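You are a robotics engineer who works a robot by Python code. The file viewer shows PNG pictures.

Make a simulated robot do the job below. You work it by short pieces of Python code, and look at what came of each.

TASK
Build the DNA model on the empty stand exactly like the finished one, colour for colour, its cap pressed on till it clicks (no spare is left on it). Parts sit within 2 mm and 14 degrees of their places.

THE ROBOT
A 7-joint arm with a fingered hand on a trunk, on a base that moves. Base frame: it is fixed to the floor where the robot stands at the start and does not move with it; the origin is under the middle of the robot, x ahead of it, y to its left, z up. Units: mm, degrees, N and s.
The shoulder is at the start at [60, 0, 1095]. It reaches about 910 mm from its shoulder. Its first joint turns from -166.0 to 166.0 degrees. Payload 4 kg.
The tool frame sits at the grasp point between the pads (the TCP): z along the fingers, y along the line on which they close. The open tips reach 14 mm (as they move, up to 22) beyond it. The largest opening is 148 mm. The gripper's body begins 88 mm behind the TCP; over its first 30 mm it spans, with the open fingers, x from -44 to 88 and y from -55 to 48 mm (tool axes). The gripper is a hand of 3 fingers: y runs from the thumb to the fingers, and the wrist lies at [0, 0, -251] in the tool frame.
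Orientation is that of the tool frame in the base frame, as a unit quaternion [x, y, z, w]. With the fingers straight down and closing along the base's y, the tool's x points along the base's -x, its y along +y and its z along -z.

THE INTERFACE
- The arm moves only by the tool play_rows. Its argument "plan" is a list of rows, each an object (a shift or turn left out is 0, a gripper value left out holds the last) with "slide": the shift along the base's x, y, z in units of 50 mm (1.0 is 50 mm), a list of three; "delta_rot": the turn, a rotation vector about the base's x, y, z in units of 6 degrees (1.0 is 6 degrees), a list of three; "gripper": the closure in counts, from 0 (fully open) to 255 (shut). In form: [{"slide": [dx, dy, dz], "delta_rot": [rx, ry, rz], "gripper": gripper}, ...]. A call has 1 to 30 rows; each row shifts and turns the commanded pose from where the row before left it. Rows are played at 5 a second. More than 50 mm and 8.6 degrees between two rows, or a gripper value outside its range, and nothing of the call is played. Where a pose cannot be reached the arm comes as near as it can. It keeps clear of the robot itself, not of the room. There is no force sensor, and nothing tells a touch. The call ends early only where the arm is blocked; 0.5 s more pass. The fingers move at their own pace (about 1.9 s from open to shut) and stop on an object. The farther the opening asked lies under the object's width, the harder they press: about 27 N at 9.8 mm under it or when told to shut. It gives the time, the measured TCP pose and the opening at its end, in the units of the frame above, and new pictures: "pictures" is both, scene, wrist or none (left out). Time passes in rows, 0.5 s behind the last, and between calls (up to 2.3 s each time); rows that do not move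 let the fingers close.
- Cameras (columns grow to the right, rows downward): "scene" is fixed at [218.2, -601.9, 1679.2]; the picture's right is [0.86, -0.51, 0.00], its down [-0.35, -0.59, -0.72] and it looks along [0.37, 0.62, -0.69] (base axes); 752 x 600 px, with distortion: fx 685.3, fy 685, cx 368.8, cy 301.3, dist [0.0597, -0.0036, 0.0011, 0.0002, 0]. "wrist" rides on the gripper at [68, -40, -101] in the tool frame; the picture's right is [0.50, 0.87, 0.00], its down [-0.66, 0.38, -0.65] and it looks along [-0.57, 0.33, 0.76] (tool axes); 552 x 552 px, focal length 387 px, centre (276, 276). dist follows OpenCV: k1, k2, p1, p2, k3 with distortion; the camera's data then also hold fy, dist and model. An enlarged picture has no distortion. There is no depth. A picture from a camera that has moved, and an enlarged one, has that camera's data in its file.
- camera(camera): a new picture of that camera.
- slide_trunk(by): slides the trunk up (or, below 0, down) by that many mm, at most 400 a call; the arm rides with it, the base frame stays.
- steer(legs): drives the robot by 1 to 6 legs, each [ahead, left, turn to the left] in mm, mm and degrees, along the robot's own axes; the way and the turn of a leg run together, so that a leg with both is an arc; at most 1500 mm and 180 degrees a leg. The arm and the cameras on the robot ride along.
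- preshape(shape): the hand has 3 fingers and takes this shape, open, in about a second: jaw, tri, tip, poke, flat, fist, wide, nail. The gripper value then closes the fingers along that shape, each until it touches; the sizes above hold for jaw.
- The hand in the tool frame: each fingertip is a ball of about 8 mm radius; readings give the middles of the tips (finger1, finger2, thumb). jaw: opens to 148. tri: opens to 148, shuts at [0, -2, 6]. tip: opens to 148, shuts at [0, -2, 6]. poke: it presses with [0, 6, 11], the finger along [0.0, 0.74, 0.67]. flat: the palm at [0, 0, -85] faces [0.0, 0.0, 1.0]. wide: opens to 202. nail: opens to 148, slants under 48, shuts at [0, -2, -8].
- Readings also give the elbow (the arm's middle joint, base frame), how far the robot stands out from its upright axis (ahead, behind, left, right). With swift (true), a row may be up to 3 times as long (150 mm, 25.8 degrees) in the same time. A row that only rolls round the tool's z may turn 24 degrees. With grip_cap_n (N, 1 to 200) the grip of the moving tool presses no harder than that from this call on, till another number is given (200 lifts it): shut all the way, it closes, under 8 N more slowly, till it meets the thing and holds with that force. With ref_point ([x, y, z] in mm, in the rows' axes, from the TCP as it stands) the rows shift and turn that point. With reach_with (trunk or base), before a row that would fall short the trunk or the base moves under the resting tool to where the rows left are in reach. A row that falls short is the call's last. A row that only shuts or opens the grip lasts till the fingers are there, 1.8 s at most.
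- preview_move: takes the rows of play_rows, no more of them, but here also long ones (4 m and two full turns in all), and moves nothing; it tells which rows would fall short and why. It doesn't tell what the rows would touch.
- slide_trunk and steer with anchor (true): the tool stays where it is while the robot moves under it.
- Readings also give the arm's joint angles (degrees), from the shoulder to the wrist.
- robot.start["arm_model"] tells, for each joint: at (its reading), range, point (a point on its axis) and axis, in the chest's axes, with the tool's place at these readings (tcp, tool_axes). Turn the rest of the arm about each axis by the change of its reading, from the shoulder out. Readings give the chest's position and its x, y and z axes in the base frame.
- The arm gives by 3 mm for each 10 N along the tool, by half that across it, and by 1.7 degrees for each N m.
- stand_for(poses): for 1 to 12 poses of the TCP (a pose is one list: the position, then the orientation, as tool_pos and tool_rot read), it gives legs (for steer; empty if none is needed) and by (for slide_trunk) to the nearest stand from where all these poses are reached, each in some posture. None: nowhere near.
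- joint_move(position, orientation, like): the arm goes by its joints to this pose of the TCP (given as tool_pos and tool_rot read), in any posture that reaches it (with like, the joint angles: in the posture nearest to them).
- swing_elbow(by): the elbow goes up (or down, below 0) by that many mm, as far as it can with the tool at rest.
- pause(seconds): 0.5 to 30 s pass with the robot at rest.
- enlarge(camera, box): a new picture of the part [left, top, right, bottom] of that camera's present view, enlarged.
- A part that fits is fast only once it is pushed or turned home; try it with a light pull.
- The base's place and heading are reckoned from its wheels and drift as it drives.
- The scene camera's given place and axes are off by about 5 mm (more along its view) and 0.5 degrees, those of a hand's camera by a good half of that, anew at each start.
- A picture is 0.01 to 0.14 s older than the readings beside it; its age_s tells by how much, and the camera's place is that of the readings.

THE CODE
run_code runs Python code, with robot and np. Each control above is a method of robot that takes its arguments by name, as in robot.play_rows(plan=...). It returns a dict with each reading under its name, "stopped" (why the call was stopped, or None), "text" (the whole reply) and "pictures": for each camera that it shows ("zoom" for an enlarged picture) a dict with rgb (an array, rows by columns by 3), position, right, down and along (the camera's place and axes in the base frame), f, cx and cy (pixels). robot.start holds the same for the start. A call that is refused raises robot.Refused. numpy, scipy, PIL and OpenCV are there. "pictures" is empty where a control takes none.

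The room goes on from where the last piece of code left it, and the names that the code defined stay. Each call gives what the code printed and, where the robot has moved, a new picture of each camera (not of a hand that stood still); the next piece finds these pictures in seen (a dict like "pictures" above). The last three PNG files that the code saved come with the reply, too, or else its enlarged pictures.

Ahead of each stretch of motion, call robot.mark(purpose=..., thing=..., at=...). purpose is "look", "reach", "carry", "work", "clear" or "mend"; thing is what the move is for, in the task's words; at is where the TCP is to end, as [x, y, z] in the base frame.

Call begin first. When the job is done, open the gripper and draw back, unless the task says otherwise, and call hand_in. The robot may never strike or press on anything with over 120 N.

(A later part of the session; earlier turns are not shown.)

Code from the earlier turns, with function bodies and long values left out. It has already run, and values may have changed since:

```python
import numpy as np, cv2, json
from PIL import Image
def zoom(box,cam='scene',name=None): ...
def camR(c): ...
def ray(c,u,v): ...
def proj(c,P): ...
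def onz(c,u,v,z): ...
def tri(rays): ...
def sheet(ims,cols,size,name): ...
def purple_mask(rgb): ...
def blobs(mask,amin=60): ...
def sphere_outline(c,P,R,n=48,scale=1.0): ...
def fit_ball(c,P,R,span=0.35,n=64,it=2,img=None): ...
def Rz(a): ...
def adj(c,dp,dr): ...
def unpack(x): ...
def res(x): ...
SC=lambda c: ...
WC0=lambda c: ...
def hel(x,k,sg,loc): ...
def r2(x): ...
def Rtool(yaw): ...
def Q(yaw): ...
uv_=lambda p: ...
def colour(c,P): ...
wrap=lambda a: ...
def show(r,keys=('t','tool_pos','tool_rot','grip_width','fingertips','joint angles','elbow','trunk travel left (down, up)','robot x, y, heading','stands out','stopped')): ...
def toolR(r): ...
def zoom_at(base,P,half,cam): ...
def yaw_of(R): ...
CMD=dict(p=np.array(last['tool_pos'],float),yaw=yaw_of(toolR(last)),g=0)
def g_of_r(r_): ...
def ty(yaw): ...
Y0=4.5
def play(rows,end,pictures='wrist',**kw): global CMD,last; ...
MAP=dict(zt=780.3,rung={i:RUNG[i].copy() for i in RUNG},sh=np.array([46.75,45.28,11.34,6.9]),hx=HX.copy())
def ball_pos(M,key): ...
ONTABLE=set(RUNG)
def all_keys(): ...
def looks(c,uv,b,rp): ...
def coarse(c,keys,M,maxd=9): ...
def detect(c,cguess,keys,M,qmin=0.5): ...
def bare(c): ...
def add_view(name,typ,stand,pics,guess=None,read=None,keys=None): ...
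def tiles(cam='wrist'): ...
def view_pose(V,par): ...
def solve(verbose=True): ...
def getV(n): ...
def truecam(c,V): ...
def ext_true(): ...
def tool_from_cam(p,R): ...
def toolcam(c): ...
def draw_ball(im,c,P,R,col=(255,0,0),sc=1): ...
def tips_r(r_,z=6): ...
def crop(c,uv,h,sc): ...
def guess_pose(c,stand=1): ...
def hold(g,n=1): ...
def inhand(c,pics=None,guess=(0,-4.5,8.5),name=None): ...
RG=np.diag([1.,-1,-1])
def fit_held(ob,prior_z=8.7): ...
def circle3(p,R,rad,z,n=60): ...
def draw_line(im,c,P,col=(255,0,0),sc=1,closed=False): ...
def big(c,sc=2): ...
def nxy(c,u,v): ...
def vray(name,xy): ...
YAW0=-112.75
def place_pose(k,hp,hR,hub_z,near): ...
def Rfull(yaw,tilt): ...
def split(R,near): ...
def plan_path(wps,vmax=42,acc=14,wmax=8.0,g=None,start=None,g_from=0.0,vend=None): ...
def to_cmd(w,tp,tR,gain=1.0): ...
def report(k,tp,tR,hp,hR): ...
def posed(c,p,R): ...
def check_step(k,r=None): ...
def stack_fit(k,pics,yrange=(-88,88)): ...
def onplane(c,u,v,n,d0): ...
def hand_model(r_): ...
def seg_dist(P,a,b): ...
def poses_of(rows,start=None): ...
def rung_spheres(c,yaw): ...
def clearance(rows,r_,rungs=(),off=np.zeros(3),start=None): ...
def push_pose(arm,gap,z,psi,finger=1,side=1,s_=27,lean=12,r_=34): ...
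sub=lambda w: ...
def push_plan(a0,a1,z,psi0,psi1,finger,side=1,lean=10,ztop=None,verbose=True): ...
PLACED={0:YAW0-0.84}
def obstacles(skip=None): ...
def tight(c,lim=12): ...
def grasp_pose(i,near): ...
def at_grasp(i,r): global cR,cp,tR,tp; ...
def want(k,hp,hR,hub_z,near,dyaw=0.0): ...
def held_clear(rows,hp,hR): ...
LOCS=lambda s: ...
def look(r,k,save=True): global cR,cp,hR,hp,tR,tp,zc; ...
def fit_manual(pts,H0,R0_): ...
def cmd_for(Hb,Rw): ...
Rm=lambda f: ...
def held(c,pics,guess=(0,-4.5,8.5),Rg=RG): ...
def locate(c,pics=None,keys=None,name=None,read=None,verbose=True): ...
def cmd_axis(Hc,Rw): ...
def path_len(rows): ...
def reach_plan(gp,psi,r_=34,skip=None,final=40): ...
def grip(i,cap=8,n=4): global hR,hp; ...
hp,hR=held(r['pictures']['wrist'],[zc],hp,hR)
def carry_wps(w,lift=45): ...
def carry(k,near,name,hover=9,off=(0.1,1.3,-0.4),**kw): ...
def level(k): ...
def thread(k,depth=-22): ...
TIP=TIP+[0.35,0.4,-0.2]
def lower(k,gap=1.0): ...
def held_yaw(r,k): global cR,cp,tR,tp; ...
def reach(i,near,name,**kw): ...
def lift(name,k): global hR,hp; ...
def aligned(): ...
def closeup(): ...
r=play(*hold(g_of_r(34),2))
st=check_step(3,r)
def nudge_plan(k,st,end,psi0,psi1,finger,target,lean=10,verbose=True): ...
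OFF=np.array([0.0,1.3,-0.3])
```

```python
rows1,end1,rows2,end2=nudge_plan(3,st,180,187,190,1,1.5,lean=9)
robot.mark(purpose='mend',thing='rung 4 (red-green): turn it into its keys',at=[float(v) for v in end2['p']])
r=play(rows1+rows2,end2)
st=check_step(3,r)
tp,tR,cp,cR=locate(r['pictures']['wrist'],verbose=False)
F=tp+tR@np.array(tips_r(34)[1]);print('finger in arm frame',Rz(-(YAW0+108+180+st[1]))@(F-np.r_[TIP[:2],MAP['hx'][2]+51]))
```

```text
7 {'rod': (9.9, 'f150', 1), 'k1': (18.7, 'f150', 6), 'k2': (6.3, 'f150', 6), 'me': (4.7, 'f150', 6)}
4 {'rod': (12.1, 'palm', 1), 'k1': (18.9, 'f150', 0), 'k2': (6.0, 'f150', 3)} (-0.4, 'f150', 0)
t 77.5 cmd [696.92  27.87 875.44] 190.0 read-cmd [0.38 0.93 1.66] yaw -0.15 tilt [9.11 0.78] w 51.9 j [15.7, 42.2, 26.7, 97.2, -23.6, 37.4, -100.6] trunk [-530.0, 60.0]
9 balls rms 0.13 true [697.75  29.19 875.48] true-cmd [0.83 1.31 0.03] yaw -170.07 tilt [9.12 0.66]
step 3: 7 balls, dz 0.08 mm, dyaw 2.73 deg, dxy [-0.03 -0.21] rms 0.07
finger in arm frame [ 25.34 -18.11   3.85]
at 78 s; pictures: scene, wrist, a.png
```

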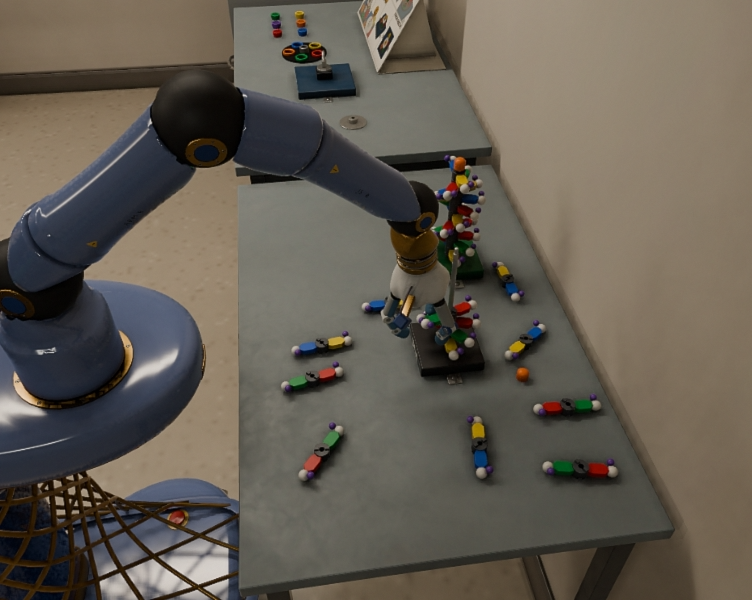

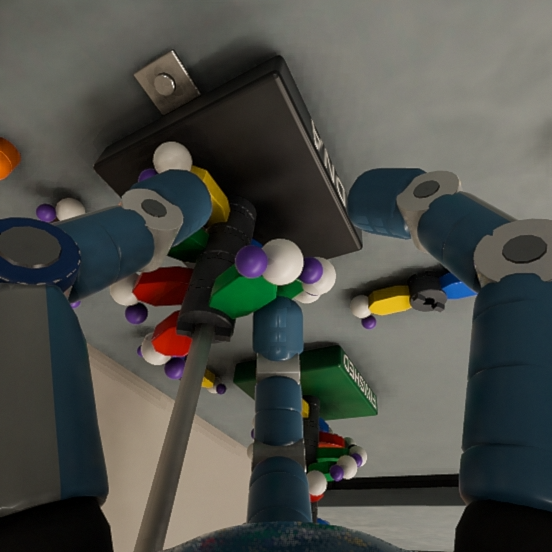

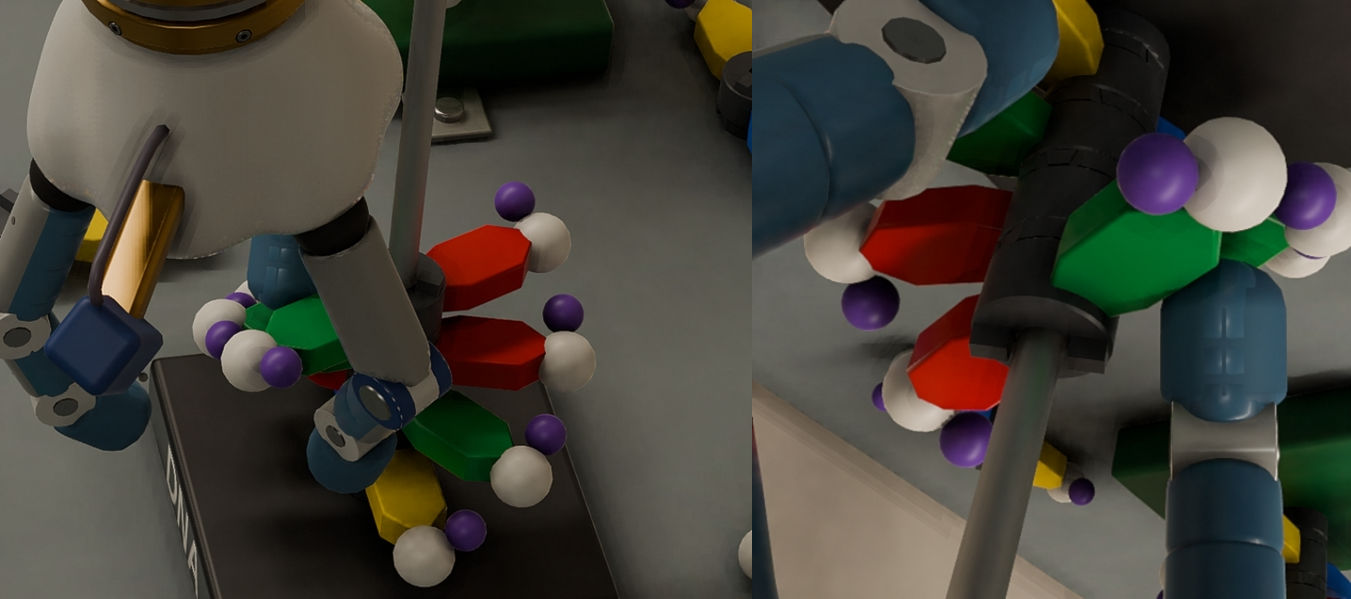

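```python
PLACED[3]=YAW0+108+st[1]
def reach_after_nudge(i,near,name,back):
    gp,psi=grasp_pose(i,near);gp=gp-OFF;p0,y0,t0=CMD['p'],CMD['yaw'],CMD['tilt']
    u=(p0-TIP)[:2];u/=np.linalg.norm(u);pa=p0+np.r_[back,30];pb=np.r_[pa[:2]+u*45,pa[2]+8]
    mid=np.r_[pb[:2]+(gp-pb)[:2]*0.65,max(gp[2]+70,gp[2]+(pb[2]-gp[2])*0.6)]
    rows,end=plan_path([(pa,y0,t0),(pb,y0+0.15*(psi-y0),t0*0.7),(mid,y0+0.8*(psi-y0),t0*0.15),(gp+[0,0,40],psi),(gp,psi)],acc=12,vend=7)
    c=clearance(rows,34,obstacles(i),OFF);print(len(rows),tight(c,15));c0=clearance([{}],34,obstacles(i),OFF)
    assert all(v[0]>=min(6,c0[k][0]-0.5) for k,v in c.items() if k!='table')
    robot.mark(purpose='reach',thing=name,at=[float(v) for v in gp])
    r=play(rows,end,grip_cap_n=6);at_grasp(i,r)
    h=tR.T@(np.r_[MAP['rung'][i][:2],MAP['zt']]-tp)
    return r,(abs(h[0])<2.2 and abs(h[1]+4.5)<2.5 and 6.8<h[2]<9.6)
OFF=np.array([0.2,1.3,-0.2])
r,ok=reach_after_nudge(8,207,'rung 5 (green-red)',np.array([-1.0,2.5]));print(ok)
if ok:
    r=grip(8,6,3);print(lift('rung 5 (green-red)',4))
```

```text
12 {'rod': (12.2, 'palm', 0), 'table': (0.6, 'f30', 11), 'k2': (8.9, 'f150', 0), 'k3': (2.6, 'f150', 0)}
t 80.4 cmd [459.9  -43.92 797.15] 207.0 read-cmd [-1.2   0.32 -0.65] yaw -0.28 tilt [ 0.03 -0.11] w 51.9 j [35.4, 36.9, 19.7, 128.7, -37.1, 19.8, -122.9] trunk [-530.0, 60.0]
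8 balls rms 0.16 true [459.5  -42.3  797.56] true-cmd [-0.4   1.62  0.42] yaw -153.35 tilt [-0.03 -0.05]
hub in tool [-0.43 -5.05  8.72] yaw -0.34
True
t 82.1 cmd [459.9  -43.92 797.15] 207.0 read-cmd [-1.3   0.02  0.35] yaw -0.28 tilt [ 0.03 -0.11] w 27.6 j [35.3, 36.9, 19.5, 128.9, -37.2, 19.6, -122.8] trunk [-530.0, 60.0]
[[12.0, 7.3, 6.1], [-19.0, 11.2, 5.2], [0.0, -24.5, 6.0]]
held 4 [-7.   -6.42  7.42] [ 0.93  0.3  -6.61] max res 0.03
[[17.3, -15.8, 1.5], [-13.9, -16.1, 2.6], [9.0, 17.2, 1.1]]
t 83.4 cmd [461.83 -43.41 821.15] 207.0 read-cmd [-1.43  1.11 -1.45] yaw -0.28 tilt [ 0.03 -0.11] w 22.6 j [38.3, 33.6, 23.6, 129.0, -34.4, 23.4, -125.0] trunk [-530.0, 60.0]
[[4.7, 4.0, 4.8], [-16.3, 8.8, 4.9], [0.0, -24.5, 6.0]]
held 4 [-9.28 -7.76 11.76] [-0.67 10.66 -7.8 ] max res 0.03
[[13.3, -13.7, 4.3], [-7.8, -15.6, 8.1], [12.4, 15.2, 3.9]]
False
at 83 s; pictures: scene, wrist, a.png
```

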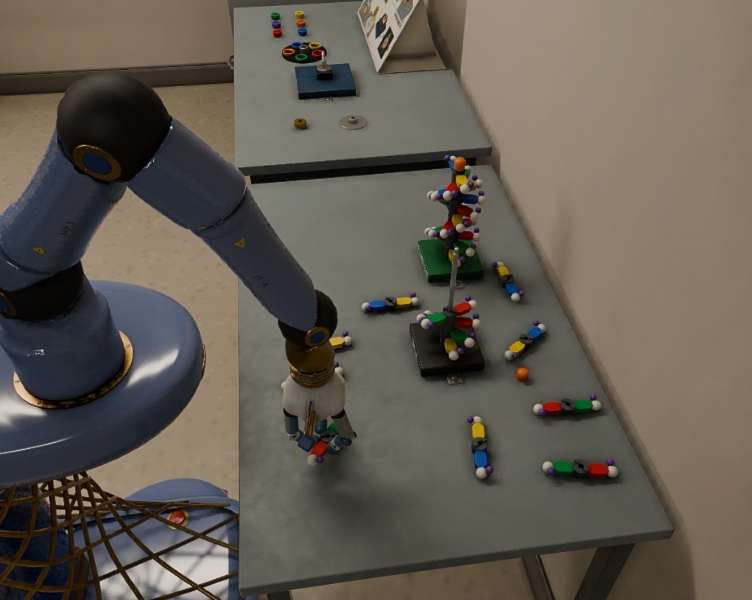

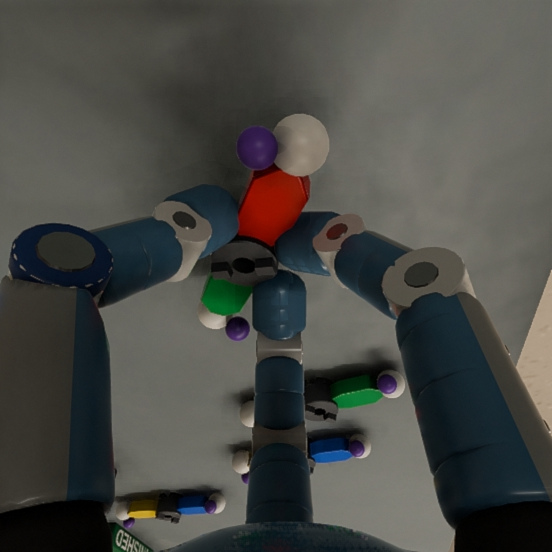

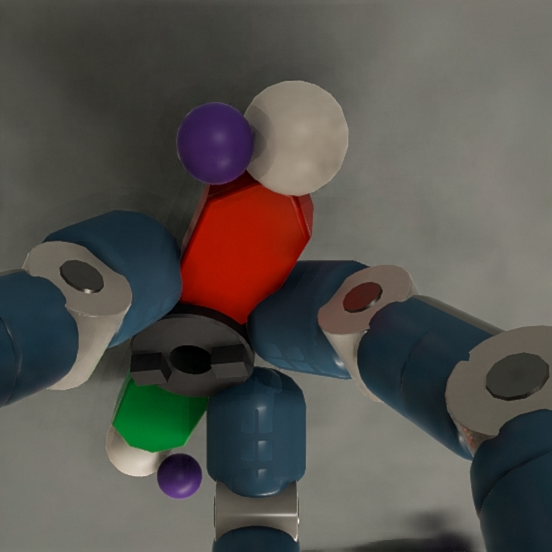

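```python
robot.mark(purpose='mend',thing='rung 5 (green-red): grip it anew',at=[float(v) for v in CMD['p']-[0,0,22]])
rows,end=plan_path([(CMD['p']-[0,0,21.5],CMD['yaw'])],vmax=6,acc=6,vend=3)
rows+=[{'gripper':int(g_of_r(34))},{}];end['g']=g_of_r(34)
r=play(rows,end,grip_cap_n=3);print(r['fingertips'])
def refind(i,r,guess):
    """pose of a loose rung near the fingers, from the wrist and scene pictures"""
    global tp,tR,cp,cR,hp,hR
    c=r['pictures']['wrist'];ONTABLE.discard(i);tp,tR,cp,cR=locate(c,tiles());zc=zoom([150,50,430,390],'wrist')
    hp,hR=held(c,[zc],*guess);H=tp+tR@hp;Rw=tR@hR
    old=MAP['rung'][i];y=yaw_of(Rw);y=old[2]+((y-old[2]+90)%180-90)
    # rest it on the table along the wrist camera's line of sight
    d=H-cp;H2=cp+d*(MAP['zt']-cp[2])/d[2]
    print('rung',H,'->',H2,'yaw',round(y,2),'tilt',np.degrees(Rw[:2,2]));MAP['rung'][i]=np.r_[H2[:2],y];ONTABLE.add(i)
    Image.fromarray(zc['rgb']).save('a.png')
refind(8,r,((-8,-7.5,10.5),Rz(-7)@RG))
```

```text
t 85.9 cmd [461.83 -43.41 799.65] 207.0 read-cmd [ 0.97  0.01 -1.15] yaw -0.28 tilt [ 0.03 -0.11] w 52.0 j [35.5, 36.8, 20.2, 128.3, -37.0, 20.4, -122.7] trunk [-530.0, 60.0]
[[28.6, 16.6, 5.7], [-28.9, 17.2, 5.7], [-0.3, -33.4, 6.3]]
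4 balls rms 0.07 true [461.87 -41.96 799.39] true-cmd [ 0.03  1.45 -0.26] yaw -153.48 tilt [ 0.05 -0.14]
held 4 [-9.27 -8.14 10.58] [-0.27  0.04 -9.04] max res 0.06
rung [473.8  -45.14 788.83] -> [473.8  -45.15 788.85] yaw -144.44 tilt [ 0.13 -0.08]
at 86 s; pictures: scene, wrist, a.png
```

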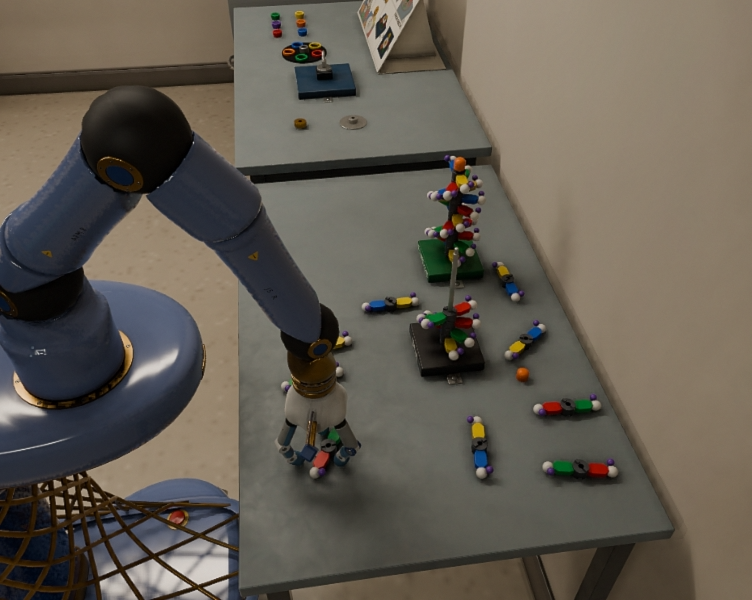

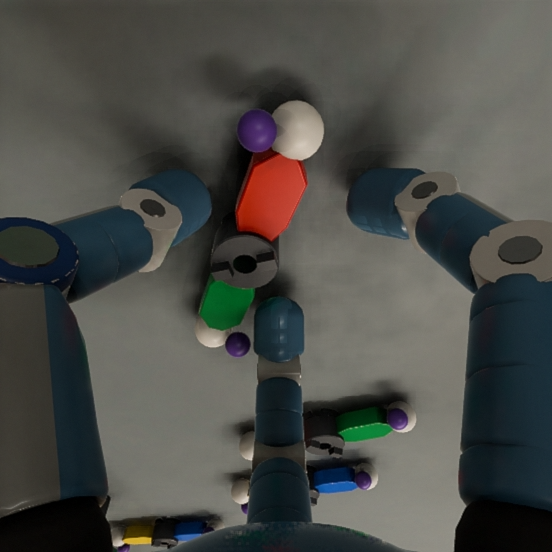

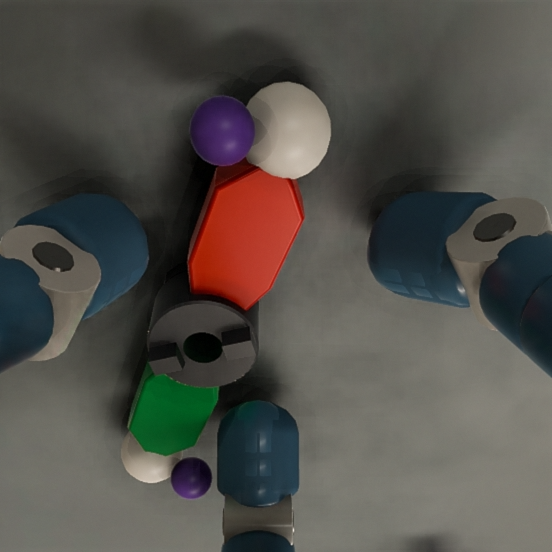

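```python
XB=0.6
def grasp_pose(i,near):
    x,y,yaw=MAP['rung'][i];psi=near+((yaw-near+90)%180-90)
    return np.array([x,y,MAP['zt']+7.7])+ty(psi)*Y0-Rtool(psi)[:,0]*XB,psi
gp,psi=grasp_pose(8,207);o=tp-CMD['p'];yo=wrap(yaw_of(tR)-CMD['yaw'])
rows,end=plan_path([(gp-o+[0,0,1.0],psi-yo-1),(gp-o,psi-yo)],acc=14,vend=10);print(len(rows),tight(clearance(rows,34,obstacles(),o)))
r=play(rows,end,grip_cap_n=10);at_grasp(8,r)
h=tR.T@(np.r_[MAP['rung'][8][:2],MAP['zt']]-tp)
if abs(h[0]-XB)<1.3 and 6.8<h[2]<9.3: r=grip(8,10,4)
```

```text
4 {'table': (0.2, 'f30', 3), 't8': (0.2, 'f150', 1)}
t 87.0 cmd [471.63 -42.58 796.8 ] 216.0 read-cmd [-1.83  0.58 -1.1 ] yaw 0.07 tilt [-0.18 -0.18] w 51.8 j [36.0, 38.3, 22.2, 126.9, -40.1, 21.7, -128.4] trunk [-530.0, 60.0]
11 balls rms 0.17 true [471.33 -40.26 796.12] true-cmd [-0.3   2.33 -0.69] yaw -144.09 tilt [-0.08 -0.16]
hub in tool [ 0.85 -5.4   7.28] yaw 0.35
t 89.1 cmd [471.63 -42.58 796.8 ] 216.0 read-cmd [-1.93  0.68 -1.1 ] yaw -0.03 tilt [-0.11 -0.04] w 27.1 j [35.9, 38.3, 22.2, 126.9, -40.1, 21.7, -128.3] trunk [-530.0, 60.0]
[[13.2, 10.1, 3.5], [-10.5, 7.4, 2.7], [-0.3, -21.3, 5.7]]
held 4 [ 2.99 -4.58  5.87] [-3.61 -2.81  6.46] max res 0.02
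[[11.7, -13.6, 2.0], [-12.2, -13.6, 1.7], [-5.2, 16.2, 1.0]]
at 89 s; pictures: scene, wrist, a.png
```

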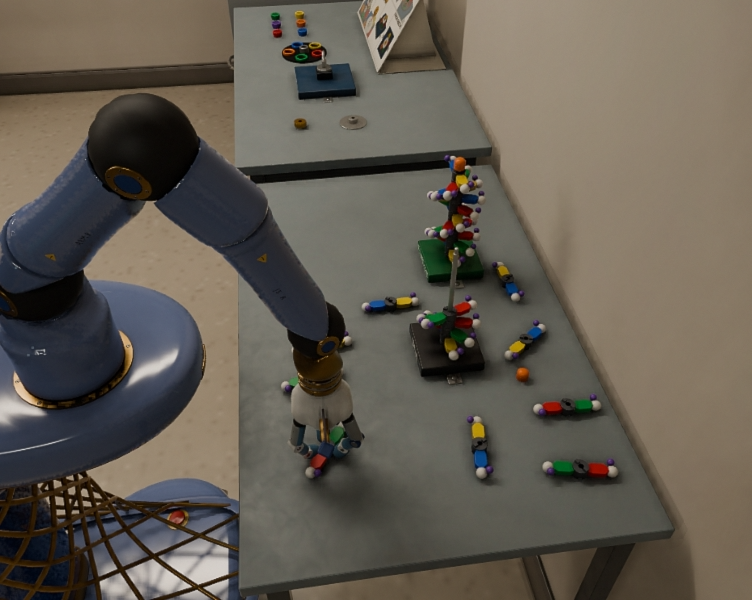

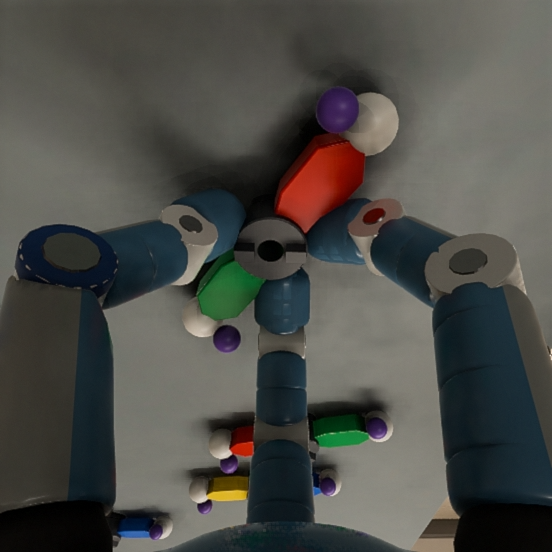

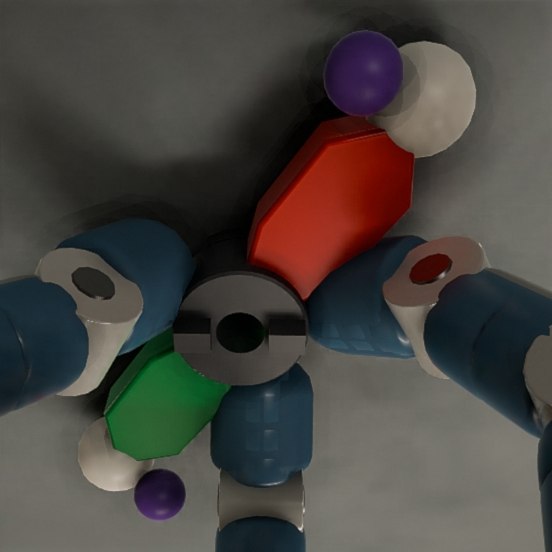

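```python
XB=0.15
print(lift('rung 5 (green-red)',4))
```

```text
t 90.3 cmd [473.56 -42.06 820.8 ] 216.0 read-cmd [-1.36  0.16 -0.4 ] yaw -0.03 tilt [-0.07 -0.14] w 24.8 j [39.2, 35.0, 26.3, 127.2, -37.0, 25.3, -131.0] trunk [-530.0, 60.0]
[[14.2, 9.6, 4.0], [-10.5, 8.0, 4.3], [0.0, -20.1, 6.2]]
held 4 [ 3.32 -5.09  5.87] [-2.64 -1.69  5.82] max res 0.04
[[12.3, -13.6, 1.6], [-12.4, -14.5, 0.6], [-4.8, 14.6, 0.2]]
True
at 90 s; pictures: scene, wrist, a.png
```

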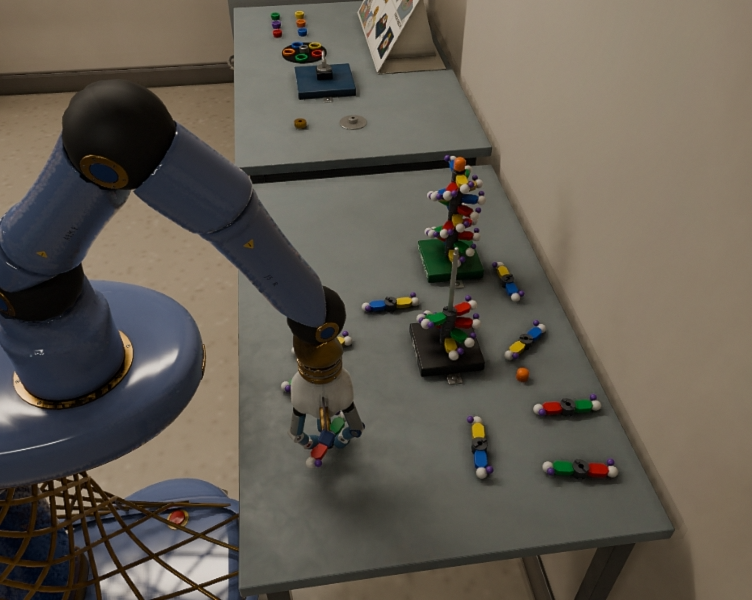

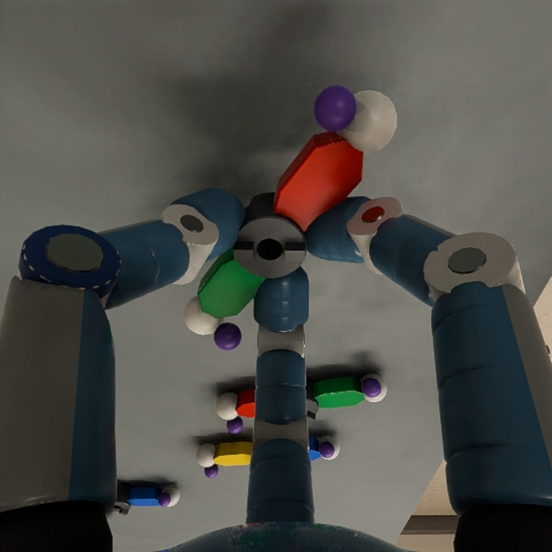

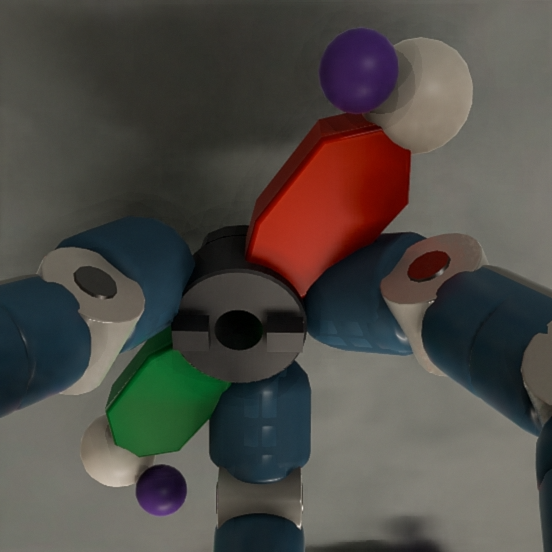

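```python
DY=1.7
r=carry(4,211,'rung 5 (green-red)',off=(-0.2,1.6,0))
if aligned(): r=thread(4,-11.5)
```

```text
15 {'rod': (13.5, 'f270', 14)} 16.6
t 93.7 cmd [ 748.68   37.04 1034.84] 218.8 read-cmd [ 0.42  0.86 -0.64] yaw -0.27 tilt [ 0.15 -2.86] w 26.7 j [10.6, 45.7, 38.4, 62.6, -29.7, 79.8, -126.7] trunk [-530.0, 60.0]
[[14.2, 9.6, 4.0], [-12.6, 6.8, 2.7], [-0.6, -20.4, 4.5]]
held 4 [ 3.18 -5.05  6.6 ] [-3.7  -4.14  5.85] max res 0.07
25 balls rms 0.19 true [ 749.75   38.66 1033.85] true-cmd [ 1.08  1.62 -0.99] yaw -141.56 tilt [ 0.09 -2.83]
joint 3 scene balls, shift [-0.06 -0.24  0.55 -0.39  0.42  0.16] in hand [ 3.39 -5.22  6.06]
hub bottom - tip [1.39 0.22 7.8 ] rung tilt [-0.87 -2.2 ] yaw err 1.53
t 94.8 cmd [ 747.49   37.36 1015.3 ] 218.9 read-cmd [-1.59  0.54  1.1 ] yaw -0.24 tilt [-0.82 -5.26] w 26.7 j [9.2, 46.1, 36.9, 64.9, -31.9, 78.0, -125.1] trunk [-530.0, 60.0]
4 [[14.2, 9.6, 4.0], [-12.6, 6.8, 2.7], [-0.6, -20.4, 4.5]]
held 4 [ 3.33 -5.16  5.99] [-5.33 -3.63  5.77] max res 0.08
25 balls rms 0.15 true [ 747.87   39.19 1015.57] true-cmd [0.38 1.83 0.27] yaw -141.22 tilt [-0.88 -5.39]
joint 3 scene balls, shift [-0.02  0.01 -0.09 -0.42 -0.3   0.04] in hand [ 3.33 -5.14  6.08]
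hub bottom - tip [ -0.81   0.36 -10.22] rung tilt [ 0.78 -0.63] yaw err 1.87
at 95 s; pictures: scene, wrist, a.png
```

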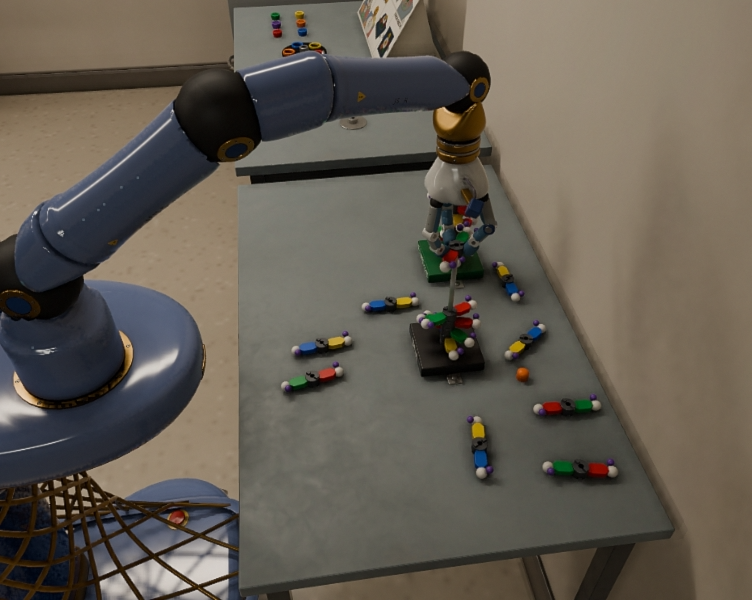

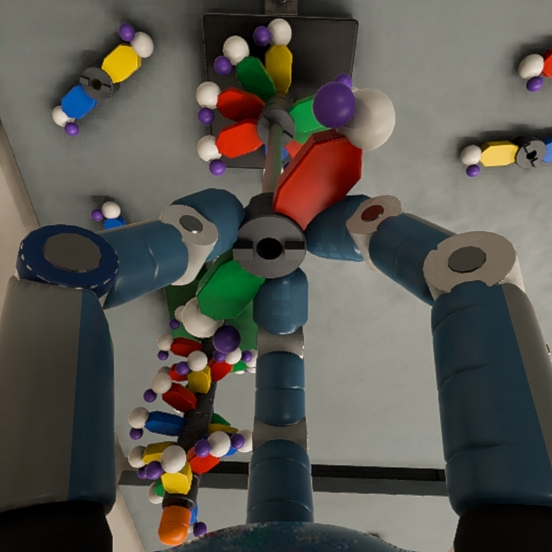

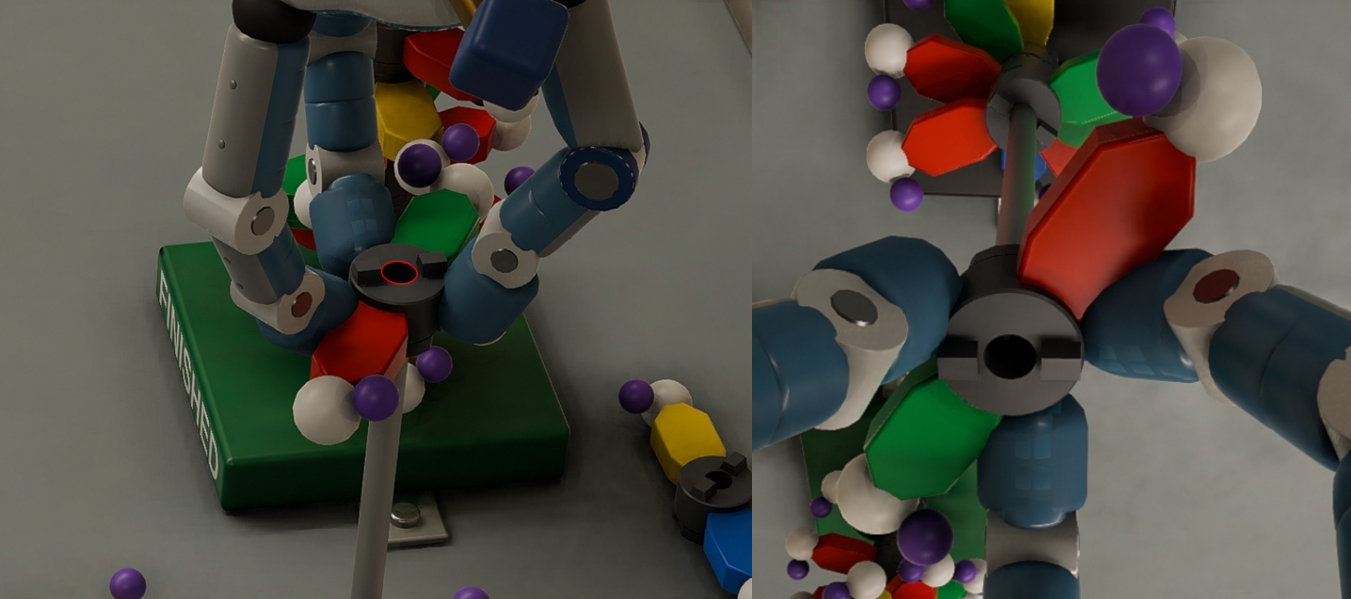

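```python
def shoulder(k):
    Rl=level(k);b=(tp+tR@hp-8.5*(tR@hR)[:,2]-TIP)[2]
    rows,end=plan_path([cmd_for(TIP+[0,0,b-1.5],Rl),cmd_for(TIP+[0,0,-20.5],Rl)],vmax=2.8,wmax=2,acc=2.8,vend=2.8);z0=hp[2]
    r=play(rows,end);print(len(rows),r['fingertips']);look(r,k)
    Rw=tR@hR;b=tp+tR@hp-8.5*Rw[:,2]-TIP
    return b[2]<-18.3 and np.degrees(np.arccos(Rw[2,2]))<4
def down_and_ease(k,name):
    robot.mark(purpose='carry',thing=name,at=[float(CMD['p'][0]),float(CMD['p'][1]),float(max(936,MAP['hx'][2]+17*k+8))])
    r=lower(k)
    robot.mark(purpose='clear',thing=name,at=[float(v) for v in CMD['p']])
    r=play([{}],dict(CMD),grip_cap_n=1);print(r['fingertips']);return held_yaw(r,k)
if shoulder(4):
    DY=2.3;e=down_and_ease(4,'rung 5 (green-red)')
```

```text
t 96.1 cmd [ 748.13   37.15 1004.95] 218.7 read-cmd [-1.03  0.85  0.65] yaw 0.06 tilt [-0.   -5.83] w 26.8 j [9.5, 45.9, 36.6, 67.2, -32.4, 75.2, -124.2] trunk [-530.0, 60.0]
4 [[14.2, 9.6, 4.0], [-12.6, 6.8, 2.7], [-0.6, -20.4, 4.5]]
held 4 [ 3.03 -4.84  6.86] [-5.78 -4.19  5.94] max res 0.09
26 balls rms 0.17 true [ 748.78   39.08 1005.66] true-cmd [0.65 1.92 0.71] yaw -141.31 tilt [-0.01 -5.93]
joint 3 scene balls, shift [-0.04 -0.28  0.7  -1.32 -0.07  0.22] in hand [ 3.28 -5.09  6.19]
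hub bottom - tip [  0.33   0.15 -20.18] rung tilt [-0.06  0.12] yaw err 1.85
t 98.0 cmd [747.76  36.98 934.94] 219.1 read-cmd [-0.56  1.72  0.06] yaw -0.35 tilt [-0.   -5.83] w 26.8 j [9.3, 49.9, 34.4, 72.6, -34.7, 66.4, -121.5] trunk [-530.0, 60.0]
7 [[14.2, 9.6, 4.0], [-12.4, 8.4, 2.8], [-0.6, -20.4, 4.5]]
t 98.7 cmd [747.76  36.98 934.94] 219.1 read-cmd [-0.66  1.52 -0.14] yaw -0.35 tilt [ 0.14 -5.89] w 26.7 j [9.3, 49.9, 34.4, 72.7, -34.7, 66.3, -121.5] trunk [-530.0, 60.0]
[[15.3, 9.4, 4.8], [-13.8, 9.2, 5.0], [-0.1, -21.8, 5.1]]
19 balls rms 0.13 true [748.59  38.47 935.49] true-cmd [0.83 1.5  0.54] yaw -141.28 tilt [ 0.03 -5.85]
6 balls; over seat 42.9 xy [-0.15 -0.32] tilt [-0.57 -0.03] yaw err 2.0
at 99 s; pictures: scene, wrist, a.png
```

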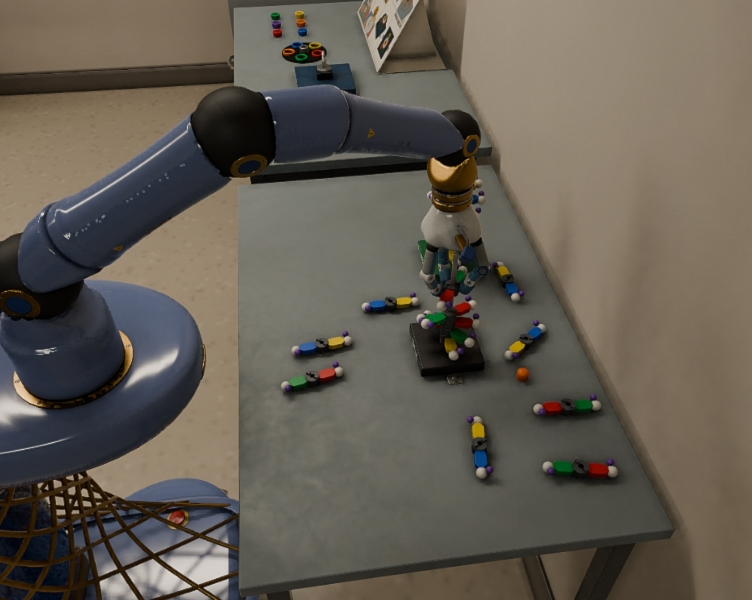

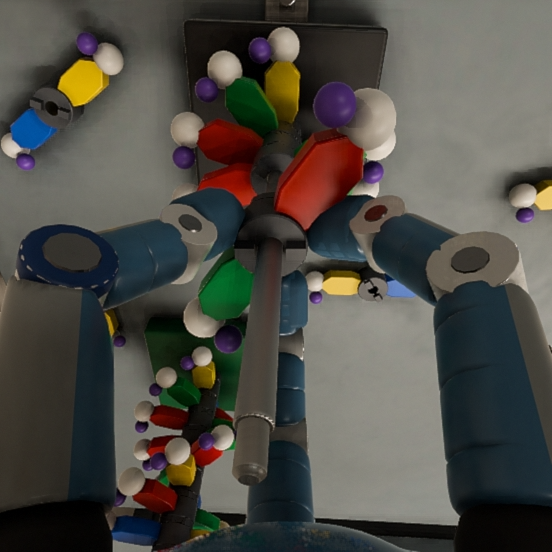

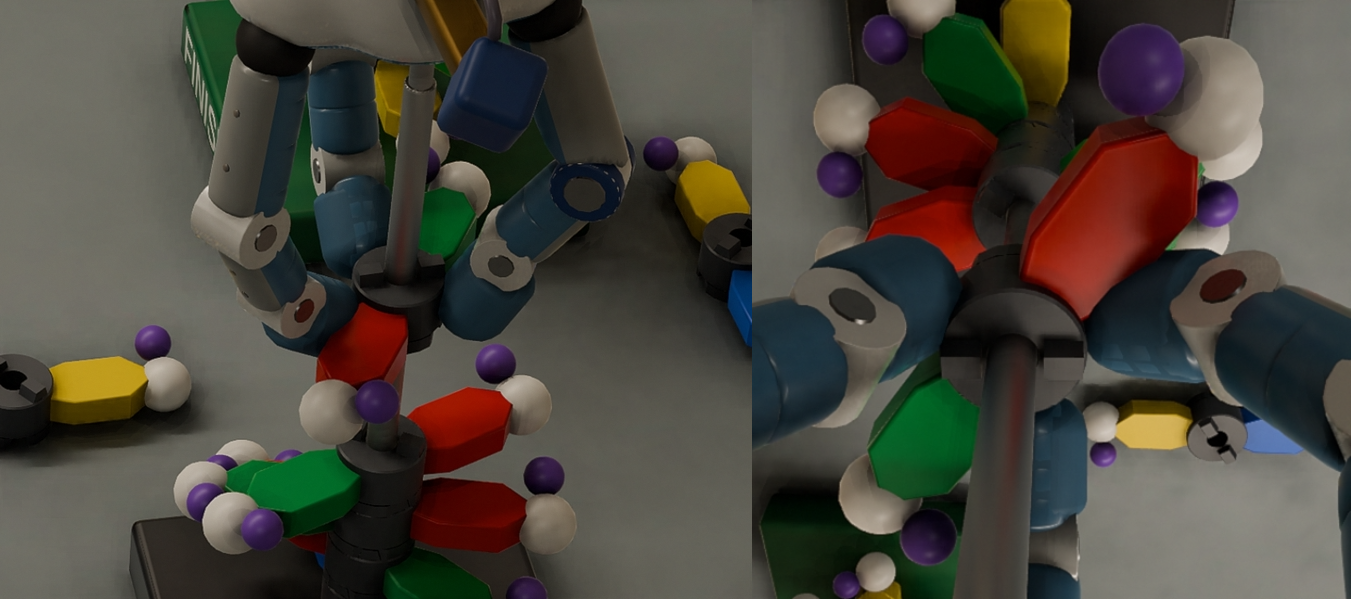

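```python
def turn_about_rod(a):
    o=tp-CMD['p'];p=np.r_[TIP[:2],0]+Rz(a)@(tp-np.r_[TIP[:2],0])-o
    return plan_path([(p,CMD['yaw']+a,(Rz(a)@np.r_[CMD['tilt'],0])[:2])])
def release(k,a=0.0):
    rows,end=turn_about_rod(a) if abs(a)>0.6 else ([],dict(CMD))
    if rows: rows=rows+[{},{}]
    r=play(rows+[{'gripper':int(g_of_r(34))},{}],dict(end,g=g_of_r(34)));print(r['fingertips'])
    return check_step(k,r)
st=release(4,-2.0)
```

```text
t 100.8 cmd [747.98  36.99 934.94] 217.1 read-cmd [ 0.22  0.51 -0.04] yaw -0.38 tilt [-0.11 -5.83] w 51.7 j [8.9, 50.0, 34.0, 72.3, -34.4, 66.6, -119.8] trunk [-530.0, 60.0]
[[29.8, 17.0, 5.3], [-28.8, 16.7, 6.0], [0.4, -33.9, 6.3]]
22 balls rms 0.17 true [749.15  38.71 935.1 ] true-cmd [1.17 1.72 0.15] yaw -143.14 tilt [-0.12 -5.88]
step 4: 6 balls, dz 0.06 mm, dyaw 2.01 deg, dxy [-0.32  0.  ] rms 0.09
at 101 s; pictures: scene, wrist, a.png
```

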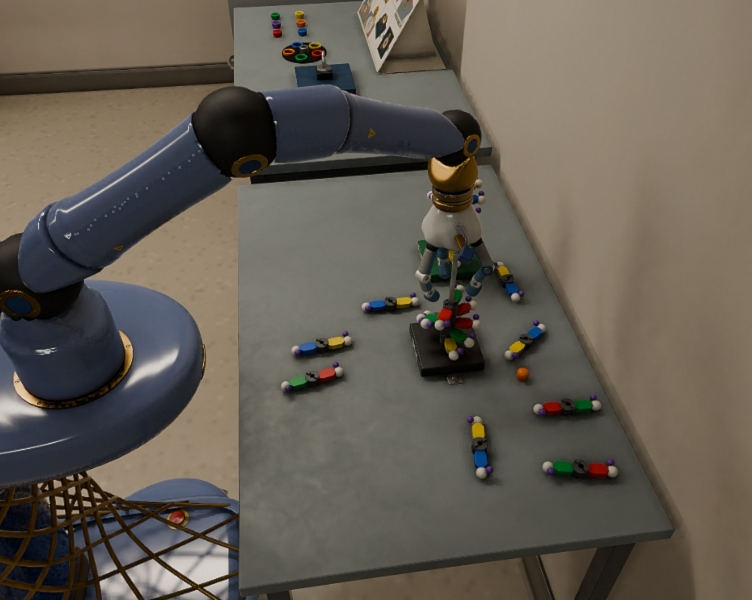

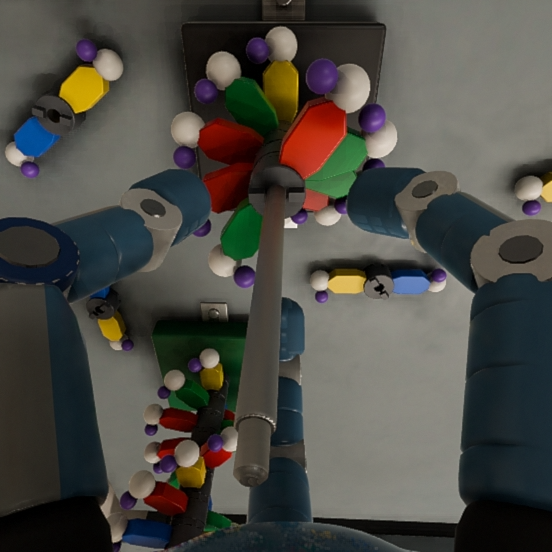

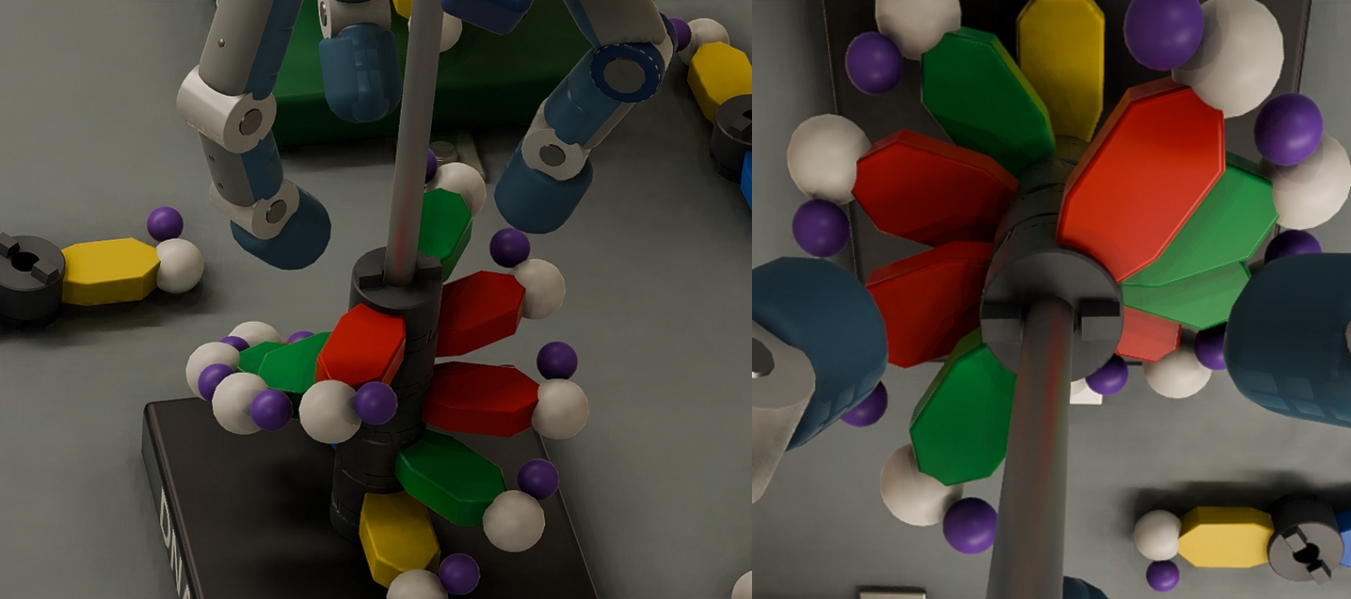

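```python
PLACED[4]=YAW0+144+st[1]
def good_start():
    return abs(HB[0]-XB)<1.3 and abs(HB[1]+4.5)<2.5 and 6.6<HB[2]<9.3
def reach(i,near,name,**kw):
    global HB
    gp,psi=grasp_pose(i,near);gp=gp-OFF
    rows,end=reach_plan(gp,psi,skip=i,**kw)
    robot.mark(purpose='reach',thing=name,at=[float(v) for v in gp])
    r=play(rows,end,grip_cap_n=10);at_grasp(i,r)
    HB=tR.T@(np.r_[MAP['rung'][i][:2],MAP['zt']]-tp)
    return r,good_start()
OFF=np.array([0.2,1.3,-0.3])
r,ok=reach(1,158,'rung 6 (blue-yellow)');print(ok)
if ok:
    r=grip(1,10,3);print(lift('rung 6 (blue-yellow)',5))
```

```text
13 rows 264 mm {'rod': (8.4, 'palm', 0), 'table': (0.2, 'f30', 12), 'k4': (12.3, 'f270', 5)}
t 103.8 cmd [725.98 176.35 796.85] 158.0 read-cmd [0.32 0.75 0.45] yaw -0.11 tilt [0. 0.] w 52.0 j [-8.4, 55.3, 20.3, 85.2, -24.3, 43.9, -51.6] trunk [-530.0, 60.0]
6 balls rms 0.1 true [726.34 178.28 797.63] true-cmd [0.35 1.93 0.78] yaw 157.78 tilt [-0.06  0.07]
hub in tool [ 0.02 -5.15  8.78] yaw -0.19
True
t 105.7 cmd [725.98 176.35 796.85] 158.0 read-cmd [0.32 0.75 0.25] yaw -0.11 tilt [ 0.11 -0.02] w 26.3 j [-8.4, 55.3, 20.3, 85.3, -24.4, 43.8, -51.6] trunk [-530.0, 60.0]
[[12.4, 9.0, 3.3], [-9.1, 7.6, 2.1], [0.3, -20.8, 5.5]]
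held 4 [ 2.68 -5.09  7.07] [-4.65 -3.    4.9 ] max res 0.08
[[10.7, -13.5, 3.2], [-10.9, -14.0, 3.3], [-3.8, 15.3, 2.7]]
t 106.9 cmd [726.3  174.37 820.85] 158.0 read-cmd [-0.4   2.13  0.25] yaw -0.11 tilt [ 0.11 -0.02] w 24.1 j [-7.6, 52.7, 21.2, 85.6, -23.6, 46.1, -52.4] trunk [-530.0, 60.0]
[[13.0, 9.3, 3.9], [-10.3, 7.4, 4.3], [-0.5, -20.2, 5.8]]
held 4 [ 2.88 -5.54  6.87] [-4.43 -1.98  5.18] max res 0.03
[[11.3, -14.1, 2.2], [-12.0, -14.2, 1.1], [-4.7, 14.2, 2.0]]
True
at 107 s; pictures: scene, wrist, a.png
```

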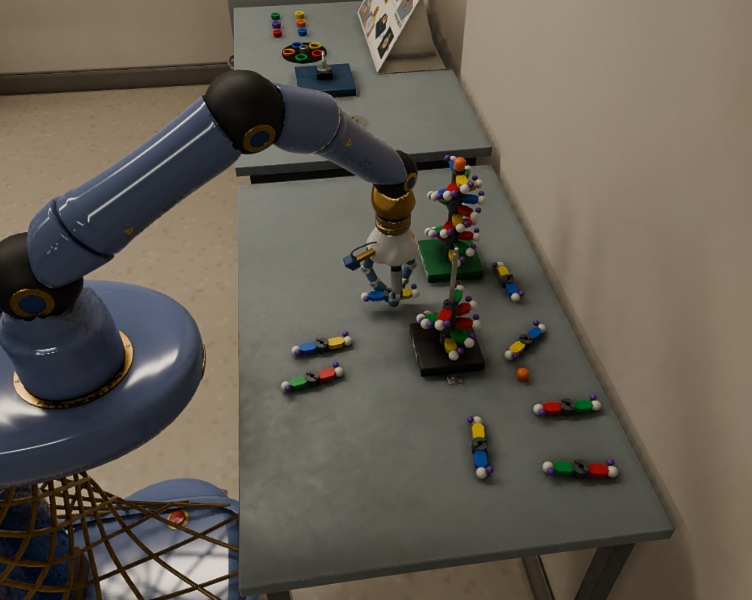

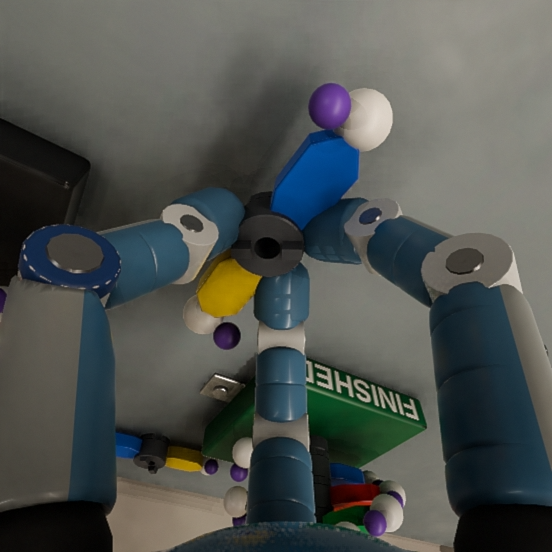

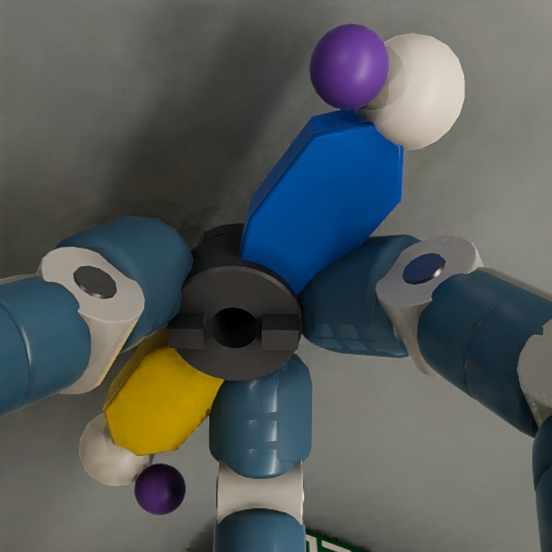

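```python
DY=0.0
r=carry(5,70,'rung 6 (blue-yellow)',off=(0.3,1.4,-0.3))
if aligned(): r=thread(5,-11.5)
```

```text
16 {'rod': (14.2, 'f270', 15)} 16.8
t 110.6 cmd [ 753.61   26.08 1035.92] 72.4 read-cmd [-0.91  0.12  0.58] yaw 0.16 tilt [-3.77  3.19] w 24.0 j [-3.3, 48.3, 6.1, 49.2, -2.5, 87.0, 3.1] trunk [-530.0, 60.0]
[[14.3, 9.0, 4.2], [-10.1, 6.2, 4.3], [-0.5, -20.2, 5.8]]
held 4 [ 3.62 -5.8   6.22] [-3.78 -1.27  4.42] max res 0.02
6 balls rms 0.15 true [ 753.53   28.05 1036.28] true-cmd [-0.08  1.97  0.36] yaw 72.4 tilt [-3.66  3.15]
joint 3 scene balls, shift [ 0.06 -0.27 -0.62 -0.45 -0.11 -0.06] in hand [ 3.36 -5.61  6.82]
hub bottom - tip [-0.39  1.05  9.72] rung tilt [ 0.41 -0.23] yaw err 0.73
code61:5: RuntimeWarning: invalid value encountered in arccos
  return np.hypot(*b[:2])<3.5 and b[2]>3 and np.degrees(np.arccos(Rw[2,2]))<5
at 111 s; pictures: scene, wrist, a.png
```

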